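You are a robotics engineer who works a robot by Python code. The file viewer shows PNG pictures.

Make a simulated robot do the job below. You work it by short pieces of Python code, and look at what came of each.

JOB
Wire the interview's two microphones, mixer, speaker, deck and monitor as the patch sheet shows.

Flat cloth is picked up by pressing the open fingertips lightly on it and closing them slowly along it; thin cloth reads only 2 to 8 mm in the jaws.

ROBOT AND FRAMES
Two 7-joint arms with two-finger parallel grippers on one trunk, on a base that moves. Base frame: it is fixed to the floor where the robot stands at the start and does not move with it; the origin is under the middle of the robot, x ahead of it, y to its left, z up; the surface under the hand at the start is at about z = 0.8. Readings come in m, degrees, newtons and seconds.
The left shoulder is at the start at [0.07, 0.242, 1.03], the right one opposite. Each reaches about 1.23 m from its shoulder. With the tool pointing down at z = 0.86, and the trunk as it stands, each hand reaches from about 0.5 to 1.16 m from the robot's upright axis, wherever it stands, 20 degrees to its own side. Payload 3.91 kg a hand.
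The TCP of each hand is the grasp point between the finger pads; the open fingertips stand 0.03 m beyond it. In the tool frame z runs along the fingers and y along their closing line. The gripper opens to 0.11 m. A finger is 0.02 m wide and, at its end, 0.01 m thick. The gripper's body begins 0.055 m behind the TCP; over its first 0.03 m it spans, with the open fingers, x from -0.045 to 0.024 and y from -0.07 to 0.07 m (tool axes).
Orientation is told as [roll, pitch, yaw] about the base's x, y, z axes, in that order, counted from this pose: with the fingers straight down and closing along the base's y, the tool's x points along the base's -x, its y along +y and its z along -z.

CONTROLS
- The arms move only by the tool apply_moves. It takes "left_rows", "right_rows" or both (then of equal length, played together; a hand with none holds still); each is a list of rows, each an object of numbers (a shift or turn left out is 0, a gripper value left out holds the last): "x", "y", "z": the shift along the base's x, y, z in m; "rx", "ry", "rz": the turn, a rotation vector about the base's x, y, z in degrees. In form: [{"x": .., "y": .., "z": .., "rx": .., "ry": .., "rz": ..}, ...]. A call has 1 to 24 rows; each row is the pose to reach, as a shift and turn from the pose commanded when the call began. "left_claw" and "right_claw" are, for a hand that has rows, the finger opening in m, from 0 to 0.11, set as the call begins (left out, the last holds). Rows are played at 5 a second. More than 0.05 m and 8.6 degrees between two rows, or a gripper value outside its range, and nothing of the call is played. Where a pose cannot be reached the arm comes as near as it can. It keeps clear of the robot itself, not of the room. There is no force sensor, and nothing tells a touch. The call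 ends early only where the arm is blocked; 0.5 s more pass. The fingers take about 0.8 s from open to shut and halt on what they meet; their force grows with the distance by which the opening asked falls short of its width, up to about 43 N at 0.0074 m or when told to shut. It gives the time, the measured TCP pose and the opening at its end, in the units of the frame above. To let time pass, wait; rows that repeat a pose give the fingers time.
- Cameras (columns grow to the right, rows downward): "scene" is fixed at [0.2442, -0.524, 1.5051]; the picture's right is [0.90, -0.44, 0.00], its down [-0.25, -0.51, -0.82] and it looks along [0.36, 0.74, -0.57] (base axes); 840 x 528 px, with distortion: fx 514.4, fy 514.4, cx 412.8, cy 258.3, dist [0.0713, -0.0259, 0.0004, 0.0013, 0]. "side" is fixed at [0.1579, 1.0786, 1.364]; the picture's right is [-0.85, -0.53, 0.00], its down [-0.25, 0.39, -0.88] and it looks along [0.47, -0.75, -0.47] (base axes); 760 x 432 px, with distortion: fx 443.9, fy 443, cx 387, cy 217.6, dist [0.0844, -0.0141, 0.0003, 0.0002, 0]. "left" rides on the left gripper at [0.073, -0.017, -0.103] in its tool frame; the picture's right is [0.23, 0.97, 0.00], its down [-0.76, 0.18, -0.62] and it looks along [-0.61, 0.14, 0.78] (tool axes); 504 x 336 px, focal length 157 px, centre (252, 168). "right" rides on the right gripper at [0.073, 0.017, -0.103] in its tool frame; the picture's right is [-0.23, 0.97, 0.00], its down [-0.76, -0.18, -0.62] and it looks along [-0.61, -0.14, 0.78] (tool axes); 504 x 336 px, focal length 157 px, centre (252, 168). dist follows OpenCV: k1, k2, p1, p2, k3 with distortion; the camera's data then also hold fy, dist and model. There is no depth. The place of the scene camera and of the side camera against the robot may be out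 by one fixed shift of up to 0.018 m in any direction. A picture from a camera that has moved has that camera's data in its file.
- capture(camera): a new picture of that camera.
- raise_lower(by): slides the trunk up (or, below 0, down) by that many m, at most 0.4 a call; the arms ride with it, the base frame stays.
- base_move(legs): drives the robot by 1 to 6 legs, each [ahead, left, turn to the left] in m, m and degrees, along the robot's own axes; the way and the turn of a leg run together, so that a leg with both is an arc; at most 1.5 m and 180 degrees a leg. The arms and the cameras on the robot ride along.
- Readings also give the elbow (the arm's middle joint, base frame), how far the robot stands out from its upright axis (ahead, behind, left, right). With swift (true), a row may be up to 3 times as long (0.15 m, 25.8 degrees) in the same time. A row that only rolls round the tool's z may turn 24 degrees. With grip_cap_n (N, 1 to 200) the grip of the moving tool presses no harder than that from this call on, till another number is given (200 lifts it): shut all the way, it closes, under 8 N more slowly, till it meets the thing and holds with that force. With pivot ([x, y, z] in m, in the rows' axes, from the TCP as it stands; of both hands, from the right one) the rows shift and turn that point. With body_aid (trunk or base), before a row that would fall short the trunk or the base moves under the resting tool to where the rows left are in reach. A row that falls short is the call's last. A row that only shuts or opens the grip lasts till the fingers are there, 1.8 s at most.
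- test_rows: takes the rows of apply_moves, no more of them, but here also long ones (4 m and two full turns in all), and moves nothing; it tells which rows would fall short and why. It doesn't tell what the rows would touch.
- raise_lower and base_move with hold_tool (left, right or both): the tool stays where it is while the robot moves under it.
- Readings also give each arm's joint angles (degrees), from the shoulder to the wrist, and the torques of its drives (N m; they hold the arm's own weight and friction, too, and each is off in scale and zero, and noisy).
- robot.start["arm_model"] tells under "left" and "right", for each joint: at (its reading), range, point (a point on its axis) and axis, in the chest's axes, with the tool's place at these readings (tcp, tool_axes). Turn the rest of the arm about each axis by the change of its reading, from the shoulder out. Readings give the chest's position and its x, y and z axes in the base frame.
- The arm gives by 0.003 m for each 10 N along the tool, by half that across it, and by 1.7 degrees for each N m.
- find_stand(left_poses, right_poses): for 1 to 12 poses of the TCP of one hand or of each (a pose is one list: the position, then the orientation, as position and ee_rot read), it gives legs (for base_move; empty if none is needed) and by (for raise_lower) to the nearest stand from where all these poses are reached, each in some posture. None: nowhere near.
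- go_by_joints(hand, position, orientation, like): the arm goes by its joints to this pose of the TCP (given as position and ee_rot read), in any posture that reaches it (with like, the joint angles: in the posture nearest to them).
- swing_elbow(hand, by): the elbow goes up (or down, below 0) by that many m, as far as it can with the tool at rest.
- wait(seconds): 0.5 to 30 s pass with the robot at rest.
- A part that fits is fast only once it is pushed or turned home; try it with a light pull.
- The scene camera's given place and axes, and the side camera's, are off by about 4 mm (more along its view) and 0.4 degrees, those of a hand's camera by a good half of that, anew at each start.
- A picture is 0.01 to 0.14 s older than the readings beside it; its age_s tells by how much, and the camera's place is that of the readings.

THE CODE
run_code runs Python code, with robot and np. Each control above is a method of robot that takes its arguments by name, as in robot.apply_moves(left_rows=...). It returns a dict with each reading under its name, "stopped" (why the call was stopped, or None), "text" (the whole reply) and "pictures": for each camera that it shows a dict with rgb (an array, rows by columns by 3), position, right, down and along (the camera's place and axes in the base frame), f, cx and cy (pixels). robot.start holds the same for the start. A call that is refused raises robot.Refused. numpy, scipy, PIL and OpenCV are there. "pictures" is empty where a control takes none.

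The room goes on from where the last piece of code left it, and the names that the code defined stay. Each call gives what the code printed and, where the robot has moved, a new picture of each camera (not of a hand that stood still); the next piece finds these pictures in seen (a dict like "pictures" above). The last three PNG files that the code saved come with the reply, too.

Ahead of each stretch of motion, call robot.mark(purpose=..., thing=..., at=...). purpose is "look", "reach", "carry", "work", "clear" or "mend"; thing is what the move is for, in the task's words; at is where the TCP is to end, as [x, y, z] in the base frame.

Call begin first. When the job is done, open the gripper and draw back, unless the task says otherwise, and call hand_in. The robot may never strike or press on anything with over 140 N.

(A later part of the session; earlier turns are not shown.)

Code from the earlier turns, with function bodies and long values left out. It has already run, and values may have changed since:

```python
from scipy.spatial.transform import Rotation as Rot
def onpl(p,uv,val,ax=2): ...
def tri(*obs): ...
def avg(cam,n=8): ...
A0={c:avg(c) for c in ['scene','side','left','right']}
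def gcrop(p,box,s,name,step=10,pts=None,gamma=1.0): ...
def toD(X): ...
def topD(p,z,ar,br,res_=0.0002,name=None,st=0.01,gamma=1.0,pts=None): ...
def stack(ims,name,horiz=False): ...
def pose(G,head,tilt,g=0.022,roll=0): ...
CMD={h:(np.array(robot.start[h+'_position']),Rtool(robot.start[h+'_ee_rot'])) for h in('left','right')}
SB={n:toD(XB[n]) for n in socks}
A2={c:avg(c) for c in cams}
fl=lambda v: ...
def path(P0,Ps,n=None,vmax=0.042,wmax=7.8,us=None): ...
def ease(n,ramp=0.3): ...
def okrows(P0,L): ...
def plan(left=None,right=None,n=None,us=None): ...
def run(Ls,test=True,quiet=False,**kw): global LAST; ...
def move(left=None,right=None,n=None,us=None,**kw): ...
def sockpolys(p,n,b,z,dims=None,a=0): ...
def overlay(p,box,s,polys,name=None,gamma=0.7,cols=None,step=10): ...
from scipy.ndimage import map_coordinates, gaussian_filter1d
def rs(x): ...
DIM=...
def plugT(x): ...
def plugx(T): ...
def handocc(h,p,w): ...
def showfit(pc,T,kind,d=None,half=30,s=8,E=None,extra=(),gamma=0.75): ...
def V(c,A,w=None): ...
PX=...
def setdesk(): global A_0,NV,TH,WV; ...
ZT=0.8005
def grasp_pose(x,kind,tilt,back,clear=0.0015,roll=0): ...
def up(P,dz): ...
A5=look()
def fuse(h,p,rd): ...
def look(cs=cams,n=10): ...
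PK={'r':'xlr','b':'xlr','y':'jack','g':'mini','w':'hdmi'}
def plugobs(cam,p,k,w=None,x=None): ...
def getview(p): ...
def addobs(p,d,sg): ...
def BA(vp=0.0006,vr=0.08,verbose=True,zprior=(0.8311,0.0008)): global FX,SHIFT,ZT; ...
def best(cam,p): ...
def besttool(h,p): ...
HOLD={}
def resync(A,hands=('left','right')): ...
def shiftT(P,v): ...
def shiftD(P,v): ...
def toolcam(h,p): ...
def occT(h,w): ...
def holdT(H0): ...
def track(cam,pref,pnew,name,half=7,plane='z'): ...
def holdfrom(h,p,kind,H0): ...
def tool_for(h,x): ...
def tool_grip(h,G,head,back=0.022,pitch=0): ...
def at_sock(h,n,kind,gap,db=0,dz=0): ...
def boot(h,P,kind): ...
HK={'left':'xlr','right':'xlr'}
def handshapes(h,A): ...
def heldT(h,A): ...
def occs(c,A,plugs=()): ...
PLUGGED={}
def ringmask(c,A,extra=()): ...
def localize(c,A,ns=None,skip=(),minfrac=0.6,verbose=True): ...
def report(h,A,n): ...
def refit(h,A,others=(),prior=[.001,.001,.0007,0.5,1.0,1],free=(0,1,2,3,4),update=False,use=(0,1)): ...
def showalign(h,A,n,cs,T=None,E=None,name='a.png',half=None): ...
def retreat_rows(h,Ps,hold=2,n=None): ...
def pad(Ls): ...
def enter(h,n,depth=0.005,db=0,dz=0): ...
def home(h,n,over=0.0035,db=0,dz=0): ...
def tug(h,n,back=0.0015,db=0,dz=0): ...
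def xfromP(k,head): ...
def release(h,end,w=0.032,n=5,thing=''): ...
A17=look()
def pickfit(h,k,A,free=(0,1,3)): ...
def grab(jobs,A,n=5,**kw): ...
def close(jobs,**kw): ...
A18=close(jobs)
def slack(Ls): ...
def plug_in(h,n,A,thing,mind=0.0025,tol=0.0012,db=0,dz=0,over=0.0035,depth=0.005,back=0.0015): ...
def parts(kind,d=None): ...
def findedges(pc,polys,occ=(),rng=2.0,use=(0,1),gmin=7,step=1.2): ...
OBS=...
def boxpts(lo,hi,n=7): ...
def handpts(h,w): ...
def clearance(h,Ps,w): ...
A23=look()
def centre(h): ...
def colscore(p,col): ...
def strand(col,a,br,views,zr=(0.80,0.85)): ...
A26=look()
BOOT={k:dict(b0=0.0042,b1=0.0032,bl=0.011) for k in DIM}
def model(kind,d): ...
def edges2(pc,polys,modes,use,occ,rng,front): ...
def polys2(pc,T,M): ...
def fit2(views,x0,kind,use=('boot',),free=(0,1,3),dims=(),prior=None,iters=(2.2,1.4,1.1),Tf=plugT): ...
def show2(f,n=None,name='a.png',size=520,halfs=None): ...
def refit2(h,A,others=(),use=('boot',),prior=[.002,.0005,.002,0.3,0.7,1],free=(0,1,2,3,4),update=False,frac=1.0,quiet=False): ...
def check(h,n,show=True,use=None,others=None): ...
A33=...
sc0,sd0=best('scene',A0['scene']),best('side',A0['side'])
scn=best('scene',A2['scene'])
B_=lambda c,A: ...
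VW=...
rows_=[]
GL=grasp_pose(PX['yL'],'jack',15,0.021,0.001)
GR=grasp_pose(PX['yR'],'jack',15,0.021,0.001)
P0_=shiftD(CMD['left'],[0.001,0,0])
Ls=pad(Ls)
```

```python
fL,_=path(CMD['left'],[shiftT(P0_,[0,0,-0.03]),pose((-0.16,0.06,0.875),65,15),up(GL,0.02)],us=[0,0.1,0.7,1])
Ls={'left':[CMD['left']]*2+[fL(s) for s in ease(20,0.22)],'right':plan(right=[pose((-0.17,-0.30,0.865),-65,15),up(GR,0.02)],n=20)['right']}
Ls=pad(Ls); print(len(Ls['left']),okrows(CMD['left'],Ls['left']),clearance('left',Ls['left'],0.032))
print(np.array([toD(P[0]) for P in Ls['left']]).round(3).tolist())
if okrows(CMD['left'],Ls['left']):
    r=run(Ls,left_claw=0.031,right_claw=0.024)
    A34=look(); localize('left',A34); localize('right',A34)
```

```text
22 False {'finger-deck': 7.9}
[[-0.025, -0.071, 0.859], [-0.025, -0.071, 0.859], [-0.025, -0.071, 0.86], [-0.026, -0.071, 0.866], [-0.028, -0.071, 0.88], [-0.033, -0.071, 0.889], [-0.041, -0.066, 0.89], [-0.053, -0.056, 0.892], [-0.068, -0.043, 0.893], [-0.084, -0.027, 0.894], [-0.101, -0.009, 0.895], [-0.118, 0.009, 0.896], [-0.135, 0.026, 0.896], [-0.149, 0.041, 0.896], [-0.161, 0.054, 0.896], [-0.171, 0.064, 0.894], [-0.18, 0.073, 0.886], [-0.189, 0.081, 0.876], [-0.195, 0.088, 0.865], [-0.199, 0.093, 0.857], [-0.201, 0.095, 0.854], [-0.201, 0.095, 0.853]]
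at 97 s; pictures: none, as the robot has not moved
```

```python
def even(Fs,nmax=24,nmin=3,vmax=0.042,wmax=7.9):
    """rows for one or two paths, evenly spread by the faster of shift and turn"""
    u=np.linspace(0,1,201); d=np.zeros(200)
    for f in Fs.values():
        Ps=[f(s) for s in u]; d=np.maximum(d,[max(np.linalg.norm(b[0]-a[0])/vmax,np.degrees(Rot.from_matrix(b[1]@a[1].T).magnitude())/wmax) for a,b in zip(Ps[:-1],Ps[1:])])
    d=gaussian_filter1d(d,10,mode='nearest')+1e-9; c=np.r_[0,np.cumsum(d)]
    for ramp in(0.3,0.22,0.15):
        for n in range(min(nmax,max(nmin,int(c[-1]*1.25))),nmax+1):
            ss=np.interp(ease(n,ramp)*c[-1],c,u); Ls={h:[f(s) for s in ss] for h,f in Fs.items()}
            if all(okrows(Fs[h](0),Ls[h]) for h in Fs): return Ls
    raise ValueError('too long')
L_=even({'left':fL},nmax=22)['left']
Ls=pad({'left':[CMD['left']]*2+L_,'right':plan(right=[pose((-0.17,-0.30,0.865),-65,15),up(GR,0.02)],n=20)['right']}); print(len(Ls['left']),clearance('left',Ls['left'],0.032))
print(np.array([toD(P[0]) for P in Ls['left'][:7]]).round(3).tolist())
r=run(Ls,left_claw=0.031,right_claw=0.024)
A34=look(); localize('left',A34); localize('right',A34)
```

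```text
20 {'finger-deck': 7.9}
[[-0.025, -0.071, 0.859], [-0.025, -0.071, 0.859], [-0.025, -0.071, 0.86], [-0.026, -0.071, 0.869], [-0.031, -0.071, 0.888], [-0.046, -0.062, 0.891], [-0.064, -0.047, 0.893]]
t 101.3 stopped None
 left tcpD [-0.2024  0.0951  0.8542] err(mm) [-1.2  0.2  0.8] roterr [-0.   0.1  0. ] w 0.0305 q [  79   33  -95  122 -103  101    2] elb [-0.24  0.55  1.09]
 right tcpD [-0.1962 -0.3245  0.8535] err(mm) [-0.7 -0.9  0.1] roterr [0.1 0.  0. ] w 0.0238 q [  87   67 -104  128 -109   90  -28] elb [-0.46 -0.69  1.16]
 chest [0.0176, 0.042, 1.1783]
left d [ 0.02 -0.18 -0.26] [-0.02  0.01 -0.01] {'MAIN': [0.0, 0.0], 'PHONES': [-0.0, -0.0]}
no rings right
at 101 s; pictures: scene, right, left, side
```

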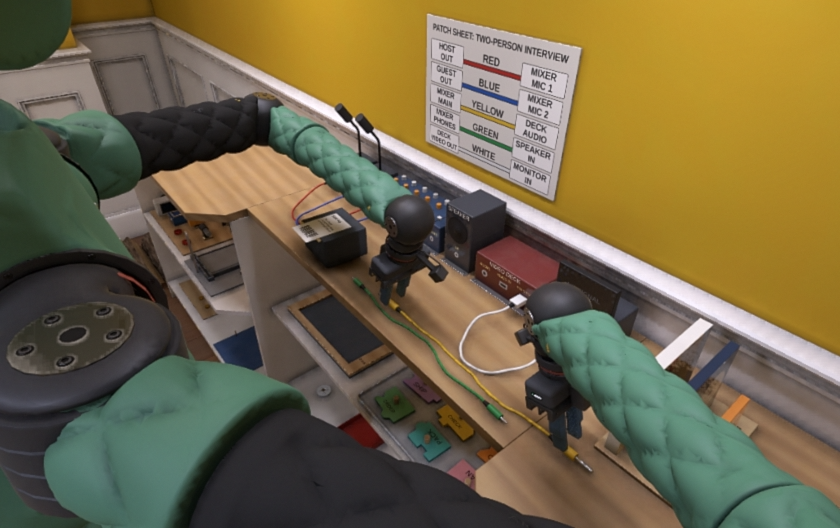

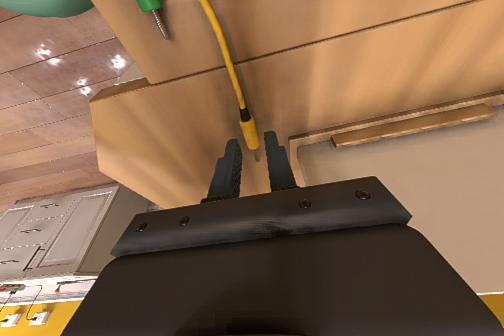

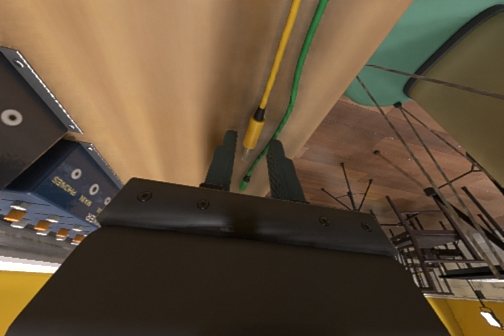

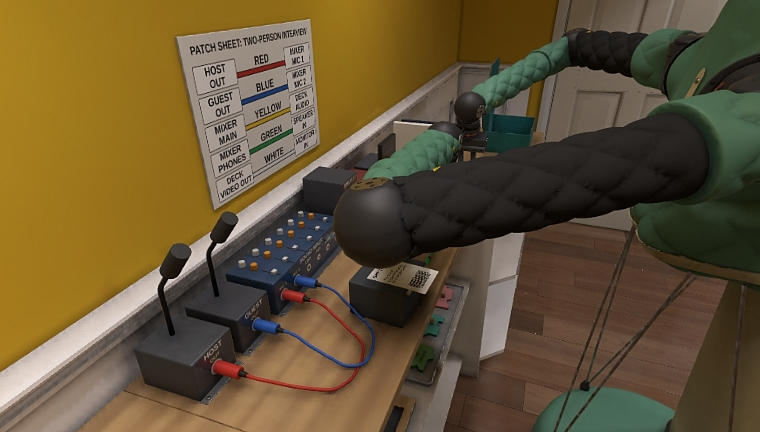

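```python
def pickfit(h,k,A,free=(0,1,3),extra=(),show=False):
    kind=PK[k[0]]; x=np.array(PX[k],float); x[2]=ZT+DIM[kind]['r']
    f=fit2([(best(h,A[h]),occs(h,A))]+list(extra),x,kind,use=('boot','body'),free=free,prior=[.003,.003,.003,2,1,1],iters=(3,1.8,1.2)); print(k,f['x'],'z-ZT',round((f['x'][2]-ZT)*1e3,2),round(f['rms'],2),f['sd'].round(2))
    if 2 not in free: PX[k]=f['x']
    return f
fa=pickfit('left','yL',A34); fb=pickfit('right','yR',A34)
pickfit('left','yL',A34,free=(0,1,2,3)); pickfit('right','yR',A34,free=(0,1,2,3)); pickfit('right','yR',A34,free=(0,1,2,3),extra=[(sc0,()),(best('right',A0['right']),())]); pickfit('left','yL',A34,free=(0,1,2,3),extra=[(sc0,()),B_('left',A17)])
stack([show2(fa,name=None),show2(fb,name=None),topD(best('left',A34['left']),ZT+0.003,(-0.25,-0.17),(0.06,0.15),0.00016,st=0.01)],'a.png',True)
```

```text
yL [-0.2026  0.1235  0.8073 90.3674  0.      0.    ] z-ZT 6.5 0.35 [0.18 0.22 0.31]
yR [ -0.1972  -0.3527   0.8073 -90.0726   0.       0.    ] z-ZT 6.5 0.32 [0.16 0.24 0.27]
yL [-0.2024  0.1225  0.8086 90.367   0.      0.    ] z-ZT 7.77 0.36 [0.24 0.8  0.95 0.29]
yR [ -0.1971  -0.3521   0.808  -90.1257   0.       0.    ] z-ZT 7.2 0.32 [0.2  0.85 1.   0.27]
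yR [ -0.1965  -0.3516   0.8091 -89.6612   0.       0.    ] z-ZT 8.31 0.55 [0.15 0.22 0.21 0.27]
yL [-0.2037  0.1231  0.8049 91.9175  0.      0.    ] z-ZT 4.07 0.5 [0.13 0.06 0.19 0.18]
at 101 s; pictures: a.png
```

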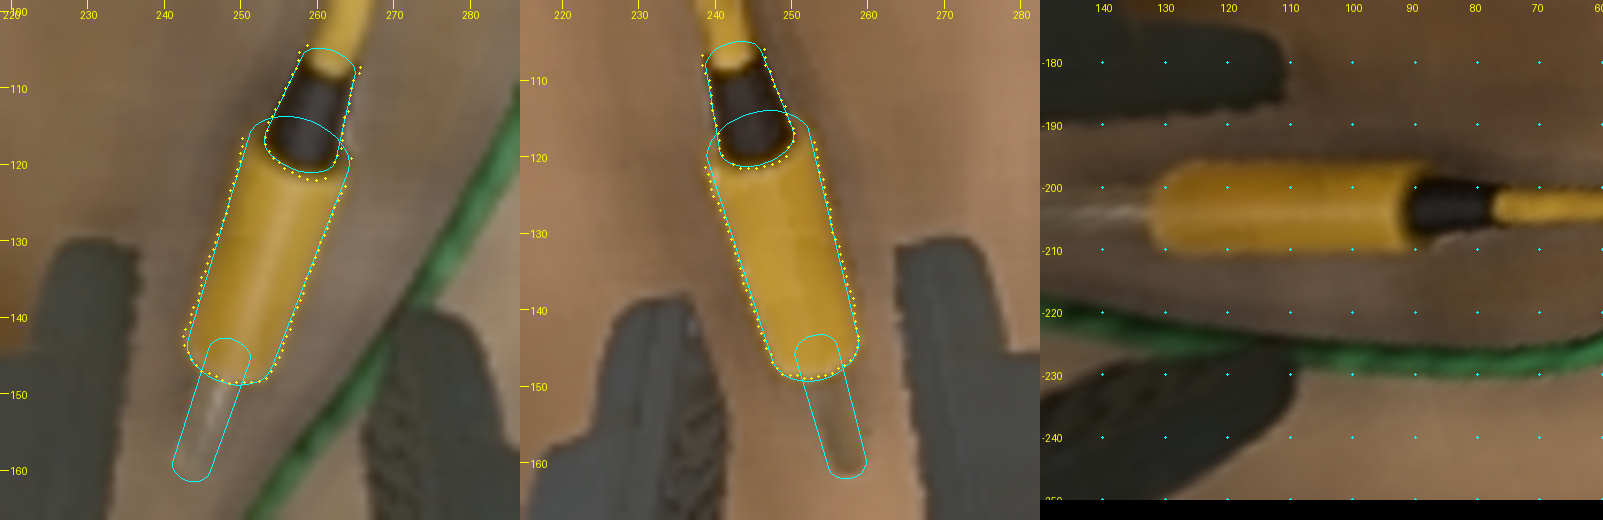

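```python
DIM['jack']['r']=0.007
pickfit('left','yL',A34); pickfit('right','yR',A34); PX['yL'][3]=91
resync(A34)
GL=shiftD(grasp_pose(PX['yL'],'jack',15,0.021,0.001),[0.0012,0,0]); GR=grasp_pose(PX['yR'],'jack',15,0.021,0.0008)
r=move([up(GL,0.01),GL],[up(GR,0.01),GR],n=7,left_claw=0.021)
A35=look(['left','right']); localize('left',A35)
fs=[]
for h,k in(('left','yL'),('right','yR')):
    fs.append(pickfit(h,k,A35)); t,R=besttool(h,A35[h]); print(h,'plug in tool',R.T@(plugT(PX[k])[0]-t),'clear',((t+R@[0.01,0,0.03])[2]-ZT)*1e3)
stack([show2(f,name=None) for f in fs],'a.png',True)
```

```text
yL [-0.2025  0.1224  0.8078 90.4043  0.      0.    ] z-ZT 7.0 0.32 [0.14 0.25 0.25]
yR [ -0.1971  -0.3521   0.8078 -90.1029   0.       0.    ] z-ZT 7.0 0.35 [0.16 0.3  0.28]
t 102.9 stopped None
 left tcpD [-0.2002  0.0956  0.8319] err(mm) [ 0.6  1.1 -1.5] roterr [-0.1 -0.1  0.3] w 0.0207 q [  78   33  -96  122 -106  100    1] elb [-0.24  0.55  1.08]
 right tcpD [-0.1977 -0.3238  0.8329] err(mm) [-0.6  0.5 -0.3] roterr [-0.2  0.4  0.1] w 0.0238 q [  86   66 -105  127 -110   90  -26] elb [-0.46 -0.68  1.15]
 chest [0.0175, 0.042, 1.1783]
left d [ 0.42 -0.16  0.48] [ 0.03 -0.03 -0.03] {'MAIN': [0.0, 0.0], 'PHONES': [-0.0, -0.0]}
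yL [-0.2016  0.1227  0.8078 90.3925  0.      0.    ] z-ZT 7.0 0.25 [0.13 0.2  0.22]
left plug in tool [-0.0201  0.0016  0.0311] clear 0.3405793322042161
yR [ -0.1962  -0.3522   0.8078 -89.5922   0.       0.    ] z-ZT 7.0 0.25 [0.12 0.19 0.22]
right plug in tool [-0.0207  0.0011  0.0316] clear 0.5477444336881021
at 103 s; pictures: scene, right, left, side, a.png
```

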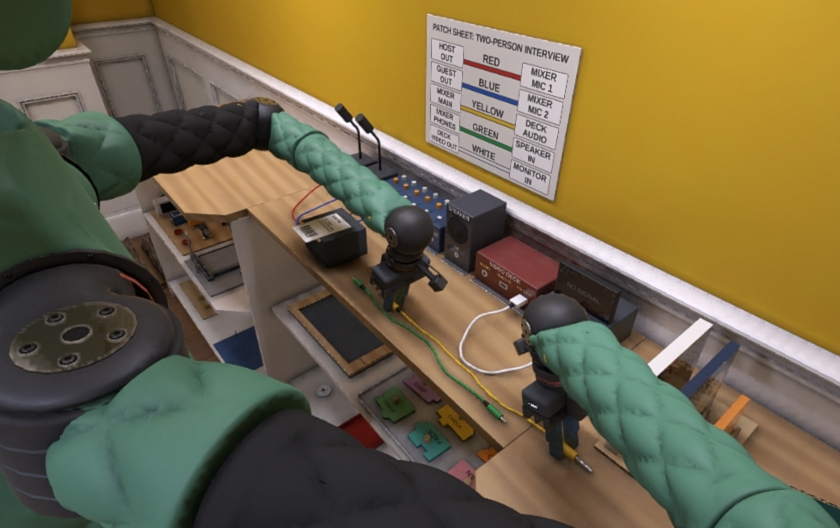

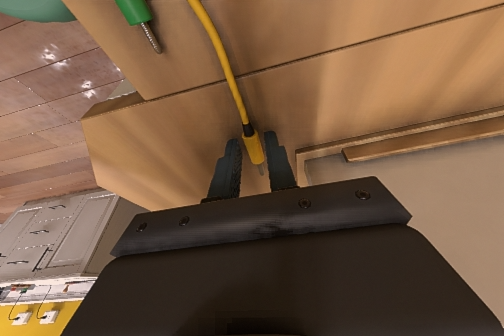

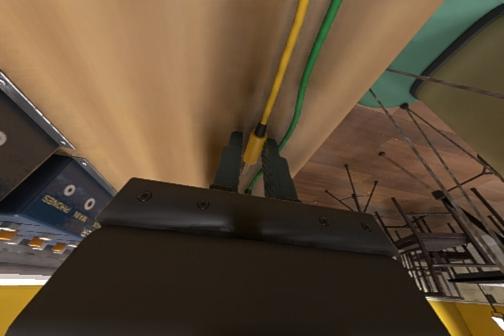

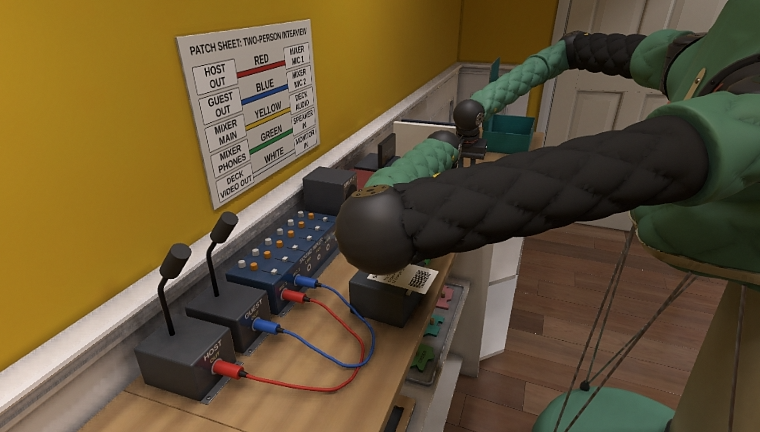

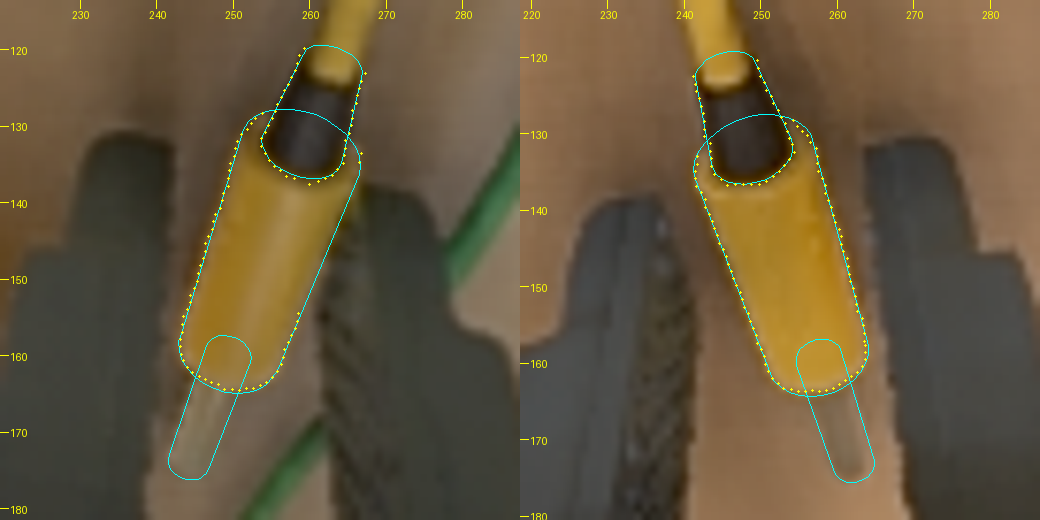

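```python
def holdfrom(h,p,kind,H0):
    t,R=besttool(h,p); Tw=(t+R@H0[0],R@H0[1]); x=plugx(Tw); x[2]=ZT+DIM[kind]['r']; x[4]=x[5]=0
    Tw=plugT(x); HOLD[h]=(R.T@(Tw[0]-t),R.T@Tw[1]); centre(h); Tf=holdT(HOLD[h])
    f=fit2([(toolcam(h,p),occT(h,p['w']))],np.zeros(6),kind,use=('boot','body'),free=(0,1,3,4),Tf=Tf,prior=[.002,.0005,.001,0.3,0.3,1]); H=f['T']
    print(h,'hold',H[0]*1e3,'fit',f['x'][[0,1]]*1e3,f['x'][3:5],'rms',round(f['rms'],2)); HF[h]=f; return H
HF={}
jobs={'left':('yL',15,0.021,0.001),'right':('yR',15,0.021,0.001)}
A36=close(jobs); stack([show2(HF[h],name=None) for h in HF],'hold.png',True)
```

```text
t 103.9 stopped None
 left tcpD [-0.2004  0.0957  0.8315] err(mm) [ 0.4  1.1 -1.9] roterr [ 0.  -0.1  0.3] w 0.0124 q [  78   33  -96  121 -106  100    1] elb [-0.25  0.54  1.08]
 right tcpD [-0.198  -0.3237  0.8331] err(mm) [-1.   0.7 -0.1] roterr [-0.1  0.5  0.1] w 0.0122 q [  86   66 -105  127 -110   90  -26] elb [-0.46 -0.68  1.15]
 chest [0.0172, 0.0421, 1.1784]
left d [ 0.39 -0.17  0.38] [ 0.02 -0.02 -0.02] {'MAIN': [0.0, 0.0], 'PHONES': [-0.0, -0.0]}
left hold [-20.0754  -0.3378  30.7058] fit [-0.0305 -0.4376] [-0.0003 -0.2219] rms 0.2
  tip clearance -0.17507285415352403
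no rings right
right hold [-20.7943   0.157   31.8631] fit [-0.1512  0.2284] [ 0.0819 -0.1423] rms 0.24
  tip clearance 0.7662565685404576
at 104 s; pictures: scene, right, left, side, hold.png
```

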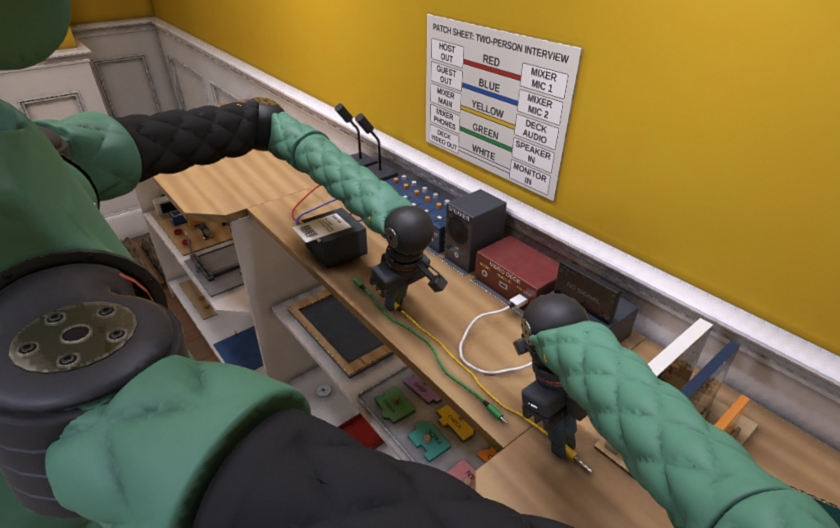

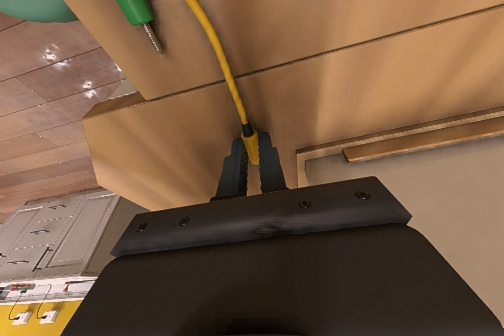

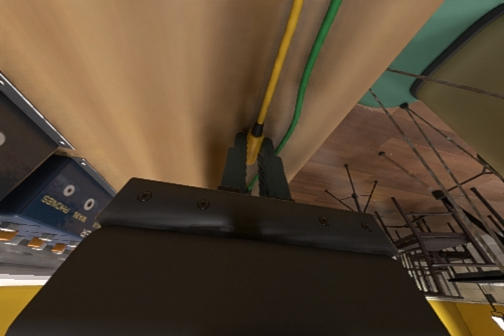

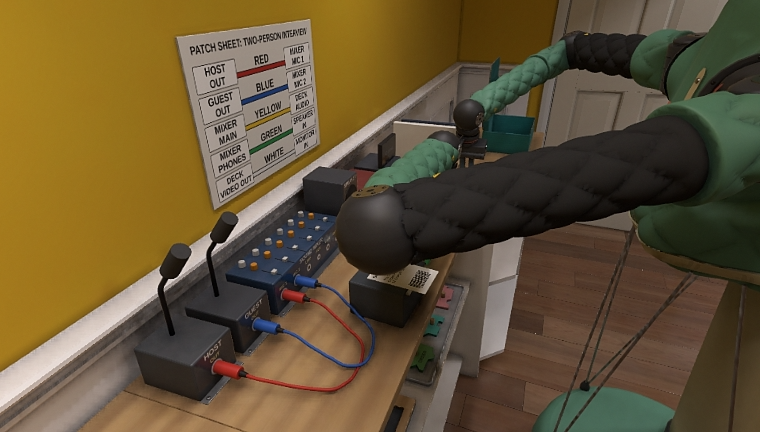

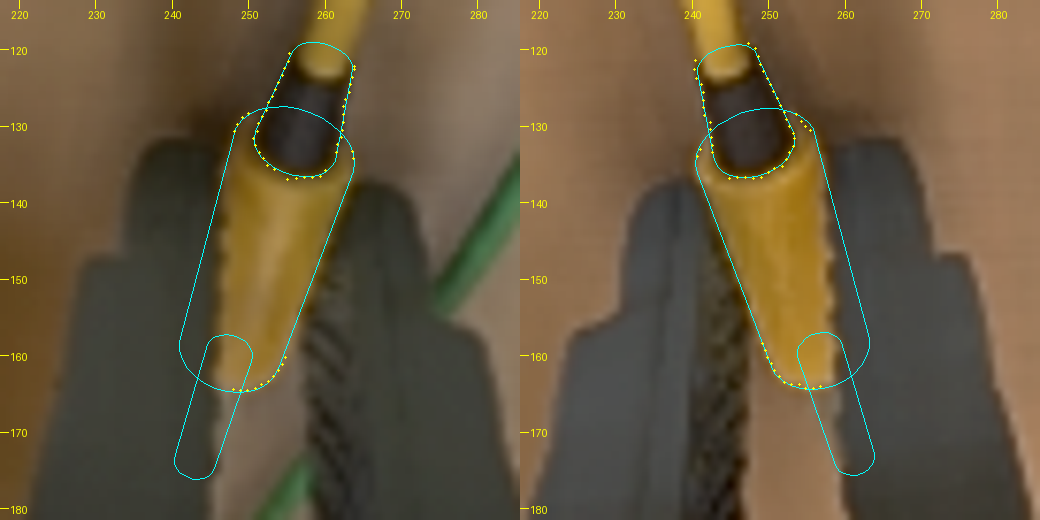

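```python
resync(A36)
Lp=[tool_grip('left',(-0.198,0.105,0.86),88),tool_grip('left',(-0.12,0.21,0.905),50),tool_grip('left',(-0.07,0.258,0.87),8),at_sock('left','MAIN','jack',0.004)]
Rp=[tool_grip('right',(-0.194,-0.30,0.86),-88),tool_grip('right',(-0.12,-0.11,0.905),-50),tool_grip('right',(-0.075,0.025,0.875),-8),at_sock('right','AUDIO','jack',0.012)]
us=[0,0.13,0.5,0.85,1]
Ls=even({'left':path(CMD['left'],Lp,us=us)[0],'right':path(CMD['right'],Rp,us=us)[0]},nmin=22)
print(len(Ls['left']),slack(Ls)); print(clearance('right',Ls['right'],0.013),clearance('left',Ls['left'],0.013))
for h in Ls: print(h,'nose a',np.round([toD(P[0]+P[1]@(HOLD[h][0]+HOLD[h][1][:,0]*0.028))[0] for P in Ls[h]][-8:],3))
robot.mark(purpose='carry',thing='yellow cable to MIXER MAIN and DECK AUDIO',at=fl(Lp[-1][0]))
if slack(Ls)[1:].max()<=slack(Ls)[0]+0.001:
    r=run(Ls); A37,e=check('left','MAIN'); localize('left',A37); localize('right',A37); print(SB['MAIN']*1e3)
    report('right',A37,'AUDIO'); f=refit2('right',A37,('left',),use=('boot','body')); show2(f,'AUDIO',name='b.png')
```

```text
22 [0.378 0.378 0.376 0.372 0.364 0.35  0.334 0.32  0.309 0.3   0.29  0.28  0.27  0.259 0.25  0.241 0.233 0.227 0.223 0.221 0.221 0.221 0.221]
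{'motor-books': 17.9} {}
left nose a [-0.042 -0.033 -0.023 -0.015 -0.009 -0.005 -0.004 -0.004]
right nose a [-0.045 -0.036 -0.028 -0.021 -0.016 -0.013 -0.012 -0.012]
t 109.3 stopped None
 left tcpD [-0.061   0.2606  0.8548] err(mm) [-1.6  0.3 -1.5] roterr [-0.2  0.2  0.2] w 0.0124 q [  87   53 -101  118 -113   73 -110] elb [-0.36  0.69  1.15]
 right tcpD [-0.0674  0.0376  0.8581] err(mm) [ 1.  -1.4  0.8] roterr [ 0.5  0.2 -0.1] w 0.0123 q [  89   30 -104  112 -112   76  -93] elb [-0.22 -0.44  1.16]
 chest [0.0179, 0.0451, 1.1754]
left tip - socket (a,b,z) mm [-4.55 -0.16 -0.96] head,pitch,roll [ 0.11 -0.19 -0.27]
left ('right',) ('boot', 'body') dx [-0.61  0.1   0.3 ] [ 0.33 -1.04] rms 0.24 sd [0.18 0.16 0.25 0.35 0.52] tip [ -5.2  260.16 830.46]
   torques [38.01, 1.64, 17.92, 1.56, -0.1, 0.28, 0.09] w 0.0124
left d [ 0.32 -0.06 -0.29] [-0.08 -0.01 -0.05] {'LINE': [-0.1, -0.0], 'PHONES': [0.1, -0.0], 'SPK': [0.0, 0.0], 'AUDIO': [-0.0, 0.0]}
right d [-0.27  0.6  -0.41] [-0.03  0.02  0.04] {'MAIN': [-0.0, -0.0], 'PHONES': [-0.0, -0.0], 'SPK': [0.1, 0.0]}
[ -0.0312 259.9445 831.9824]
right tip - socket (a,b,z) mm [-11.06  -0.59  -0.16] head,pitch,roll [-0.09 -0.08  0.42]
right ('left',) ('boot', 'body') dx [ 0.85 -0.01 -0.93] [-0.06  0.2 ] rms 0.28 sd [1.02 0.21 1.   0.26 0.62] tip [-10.21  38.4  831.06]
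at 109 s; pictures: scene, right, left, side, a.png, b.png
```

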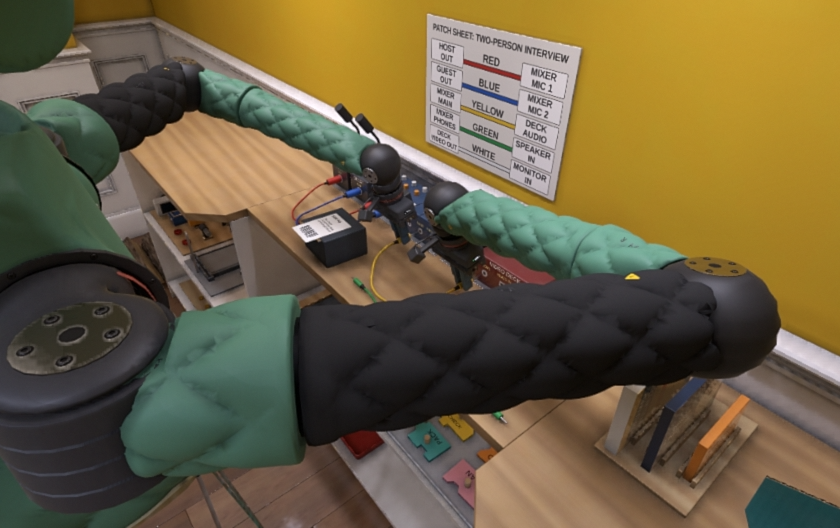

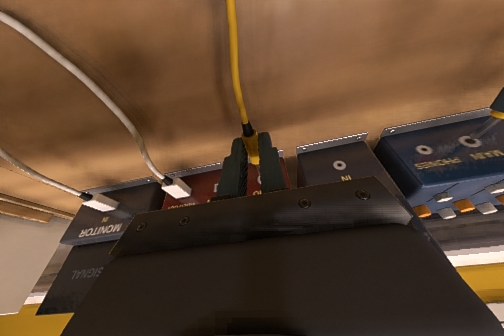

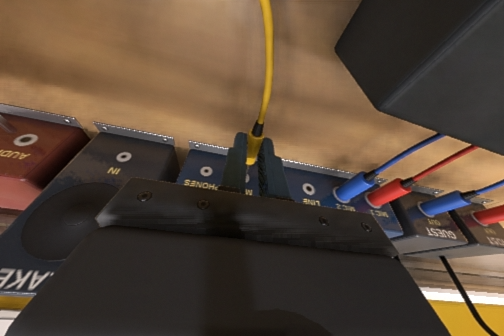

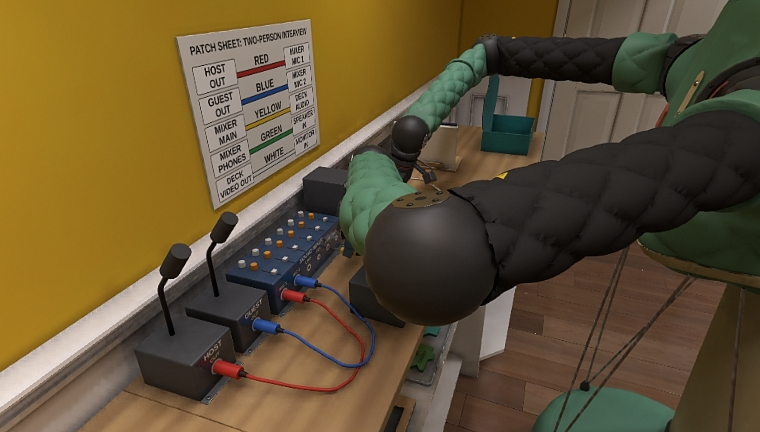

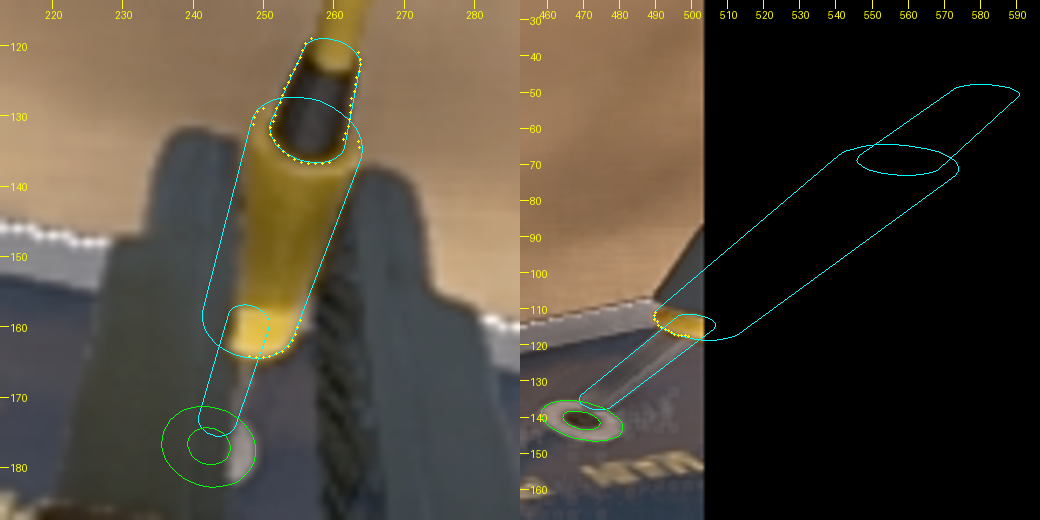

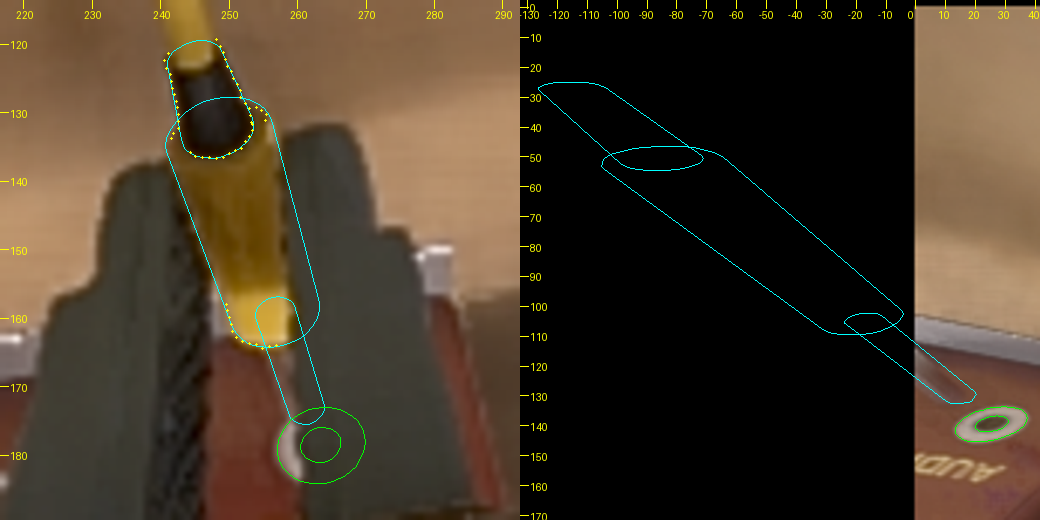

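```python
f0=refit2('left',A37,('right',),use=('boot','body'),free=(0,1,2))
f1=refit2('left',A37,('right','scene'),use=('boot','body'),free=(0,1,2)) if 'scene' in A37 else None
f2=refit2('left',A37,('right',),use=('boot','body','nose'))
ims=[]
pc=best('right',A37['right'])
for f in(f0,f2):
    po=list(polys2(pc,f['T'],model('jack',f['d'])).values())
    ims.append(overlay(pc,(452,100,504,152),11,po+sockpolys(pc,'MAIN',SB['MAIN'][1],SB['MAIN'][2]),gamma=0.55,cols=[(0,255,255)]*3+[(0,255,0)]*2))
ims.append(gcrop(pc,(452,100,504,152),11,None,gamma=0.55))
r1_=stack(ims,None,True)
r2_=stack([gcrop(A36['left'],(228,114,278,184),8,None,gamma=0.7),gcrop(A37['left'],(228,114,278,184),8,None,gamma=0.7),gcrop(A35['right'],(228,114,278,184),8,None,gamma=0.7),gcrop(A37['right'],(228,114,278,184),8,None,gamma=0.7)],None,True)
stack([r1_,r2_],'a.png')
```

```text
left ('right',) ('boot', 'body') dx [-0.61  0.01  0.42] [0. 0.] rms 0.27 sd [0.14 0.09 0.23] tip [ -5.19 259.79 831.45]
left ('right',) ('boot', 'body', 'nose') dx [-0.49  0.12  0.16] [ 0.25 -0.58] rms 0.27 sd [0.17 0.13 0.21 0.24 0.27] tip [ -5.07 260.1  830.7 ]
at 109 s; pictures: a.png
```

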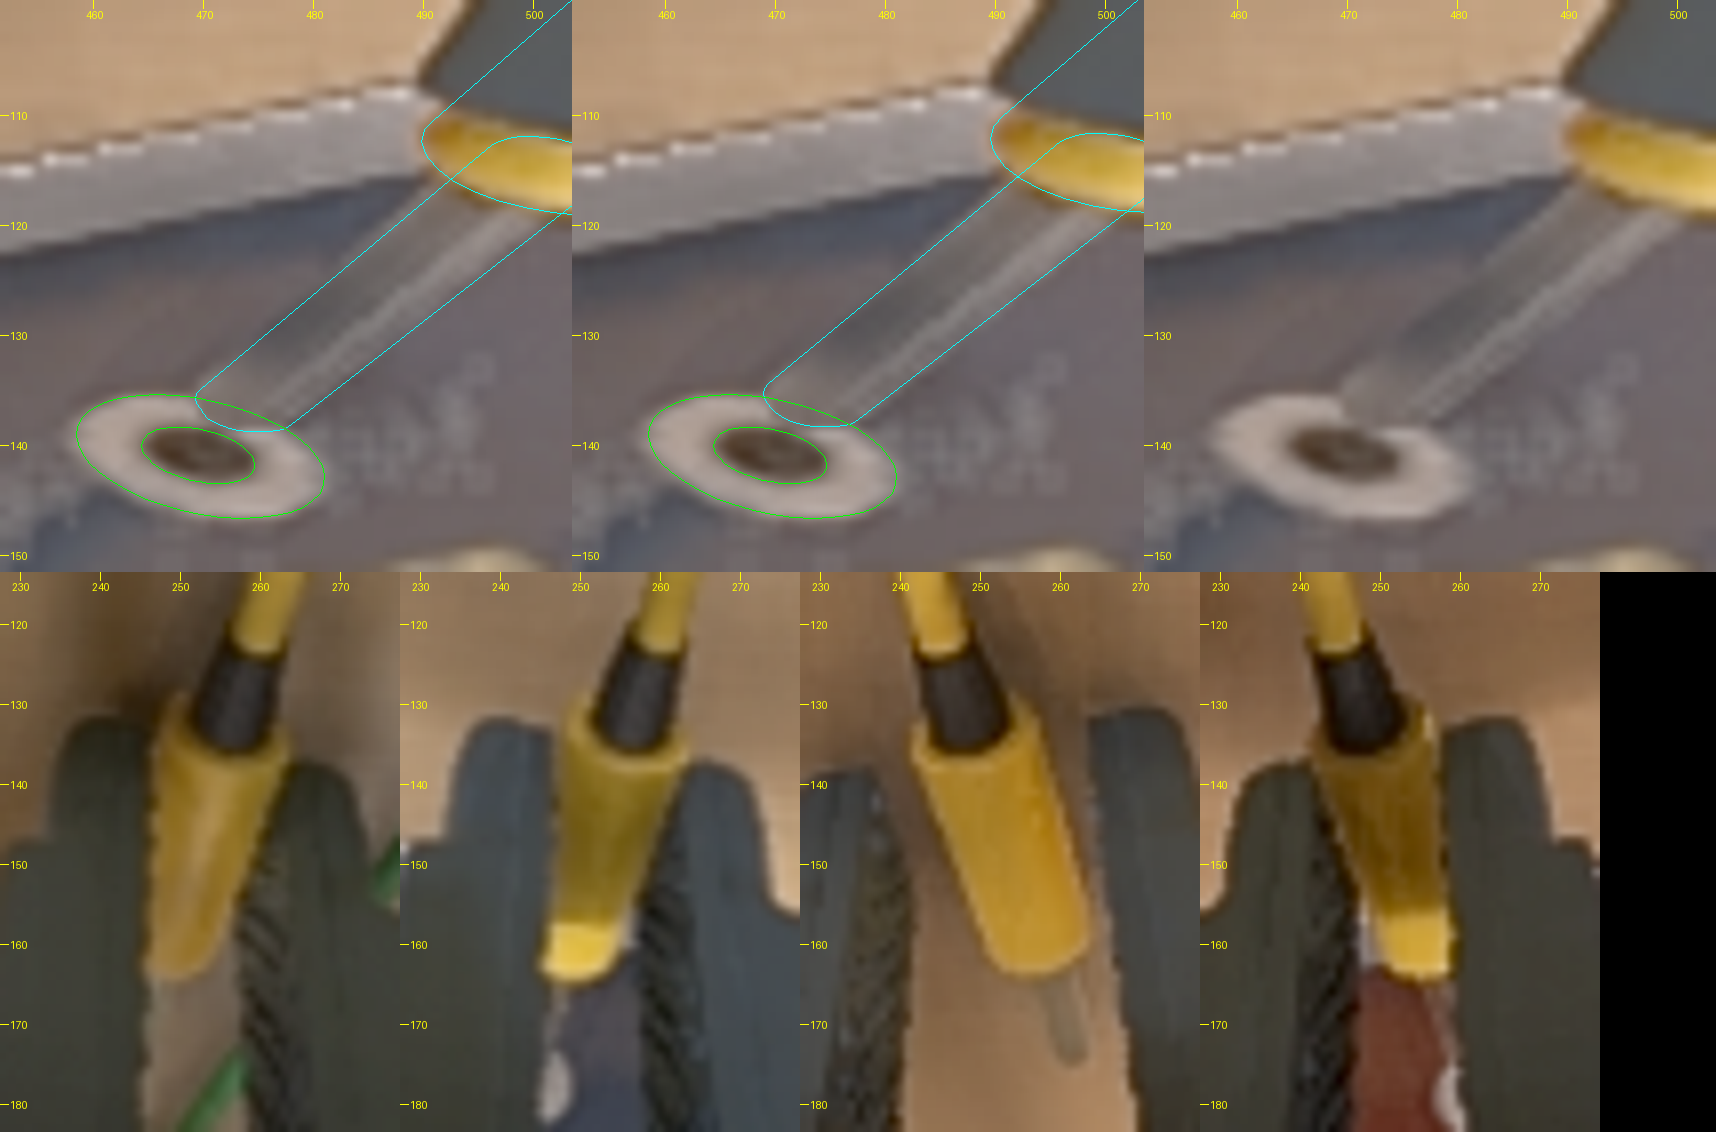

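```python
HOLD['left']=holdT(HOLD['left'])([-0.00055,0.00006,0.0003,0.1,-0.3,0])
A38,ok=plug_in('left','MAIN',A37,'yellow plug into MIXER MAIN',depth=0.006,mind=0.0025)
```

```text
left tip - socket (a,b,z) mm [ 5.93 -0.35  0.33] head,pitch,roll [-0.26 -0.28  0.04]
left ('right',) ('boot', 'body') dx [ 0.19  0.15 -0.37] [ 0.34 -0.8 ] rms 0.25 sd [0.23 0.16 0.27 0.33 0.45] tip [  6.07 260.03 831.27]
   torques [38.35, 0.21, 18.94, 1.89, -0.37, -0.03, 0.04] w 0.0124
left tip - socket (a,b,z) mm [28.6  -0.26  0.25] head,pitch,roll [ 0.05 -0.24  0.24]
left ('right',) ('boot', 'body') dx [ 1.03  0.36 -1.08] [ 0.4  -0.25] rms 0.28 sd [0.21 0.15 0.21 0.33 0.42] tip [ 29.6  260.39 830.93]
   torques [41.77, -1.33, 20.73, -1.76, -1.6, -1.15, -0.14] w 0.0124
left tip - socket (a,b,z) mm [28.59 -0.24  0.4 ] head,pitch,roll [-0.    0.28  0.17]
left ('right',) ('boot', 'body') dx [ 0.85  0.39 -0.99] [ 0.56 -0.15] rms 0.34 sd [0.21 0.15 0.2  0.33 0.39] tip [ 29.41 260.56 831.27]
   torques [37.98, 0.7, 18.18, 5.0, 1.06, 0.59, 0.03] w 0.0124
fast
at 114 s; pictures: scene, left, side, a.png
```

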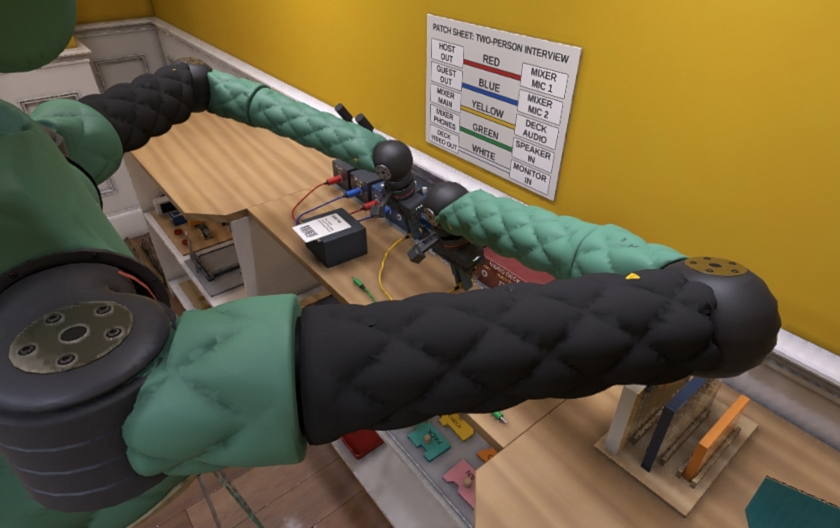

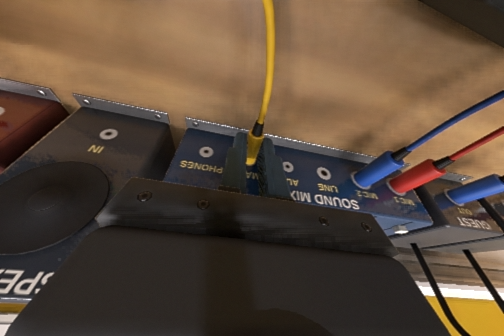

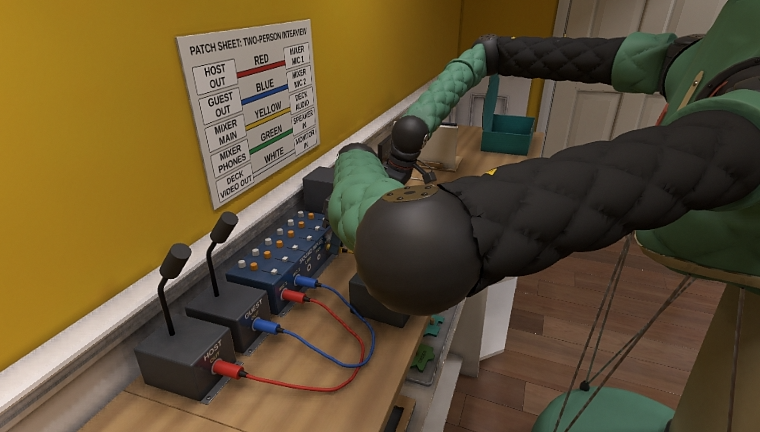

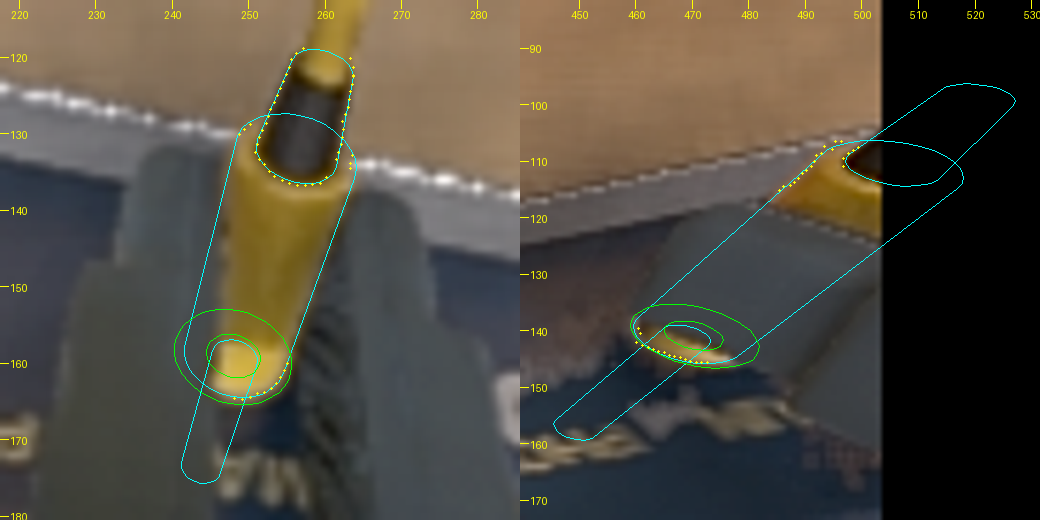

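```python
PLUGGED['MAIN']='jack'; HK['left']=None
resync(A38,['right'])
P0_=shiftD(CMD['left'],[0.0015,0,0])
Ls={'left':retreat_rows('left',[shiftT(P0_,[0,0,-0.028]),pose((-0.095,0.22,0.87),0,15)],n=8),'right':plan(right=[at_sock('right','AUDIO','jack',0.004)],n=6)['right']}
Ls=pad(Ls); print(clearance('right',Ls['right'],0.013),clearance('left',Ls['left'],0.024))
robot.mark(purpose='carry',thing='yellow plug to DECK AUDIO (left hand lets go at MIXER MAIN)',at=fl(Ls['right'][-1][0]))
r=run(Ls,left_claw=0.024)
A39,e=check('right','AUDIO'); localize('left',A39); localize('right',A39); print(SB['AUDIO']*1e3)
refit2('right',A39,('left',),use=('boot',),free=(0,1,2)); refit2('right',A39,('left',),use=('boot','body'),free=(0,1,2)); f=refit2('right',A39,('left',),use=('boot','body','nose')); show2(f,'AUDIO',size=800)
```

```text
{} {'finger-mixer': 10.8}
t 116.3 stopped None
 left tcpD [-0.1025  0.2177  0.891 ] err(mm) [-1.8 -2.3 -0.3] roterr [ 0.5 -0.2 -0.3] w 0.0240 q [  88   51 -100  124 -113   78 -104] elb [-0.34  0.68  1.16]
 right tcpD [-0.062   0.0386  0.8567] err(mm) [-1.6 -0.4 -0.6] roterr [ 0.2 -0.3 -0.1] w 0.0123 q [  89   30 -104  111 -113   75  -93] elb [-0.22 -0.44  1.16]
 chest [0.0166, 0.0463, 1.1806]
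right tip - socket (a,b,z) mm [-4.27  0.02 -0.05] head,pitch,roll [-0.09  0.31  0.01]
right ('left',) ('boot', 'body') dx [-0.15 -0.11 -0.08] [-0.56 -0.28] rms 0.29 sd [0.17 0.15 0.23 0.35 0.45] tip [ -4.42  38.5  831.61]
   torques [44.17, -4.25, 31.65, 6.2, 0.41, -0.88, 0.03] w 0.0123
left d [0.81 0.75 0.4 ] [ 0.02 -0.06 -0.  ] {'LINE': [-0.1, 0.0], 'SPK': [0.1, 0.1], 'AUDIO': [-0.2, -0.1]}
right d [0.07 0.55 0.2 ] [ 0.01 -0.01  0.02] {'PHONES': [-0.0, -0.0], 'SPK': [0.0, 0.0]}
[  0.005   39.0546 831.979 ]
right ('left',) ('boot',) dx [-0.04  0.13 -0.07] [0. 0.] rms 0.2 sd [0.18 0.11 0.18] tip [ -4.31  39.2  831.86]
right ('left',) ('boot', 'body') dx [-0.13  0.07 -0.02] [0. 0.] rms 0.32 sd [0.18 0.1  0.17] tip [ -4.4   39.14 831.91]
right ('left',) ('boot', 'body', 'nose') dx [-0.18 -0.11  0.1 ] [-0.61  0.14] rms 0.3 sd [0.16 0.11 0.15 0.21 0.26] tip [ -4.46  38.46 832.15]
at 116 s; pictures: scene, right, left, side, a.png
```

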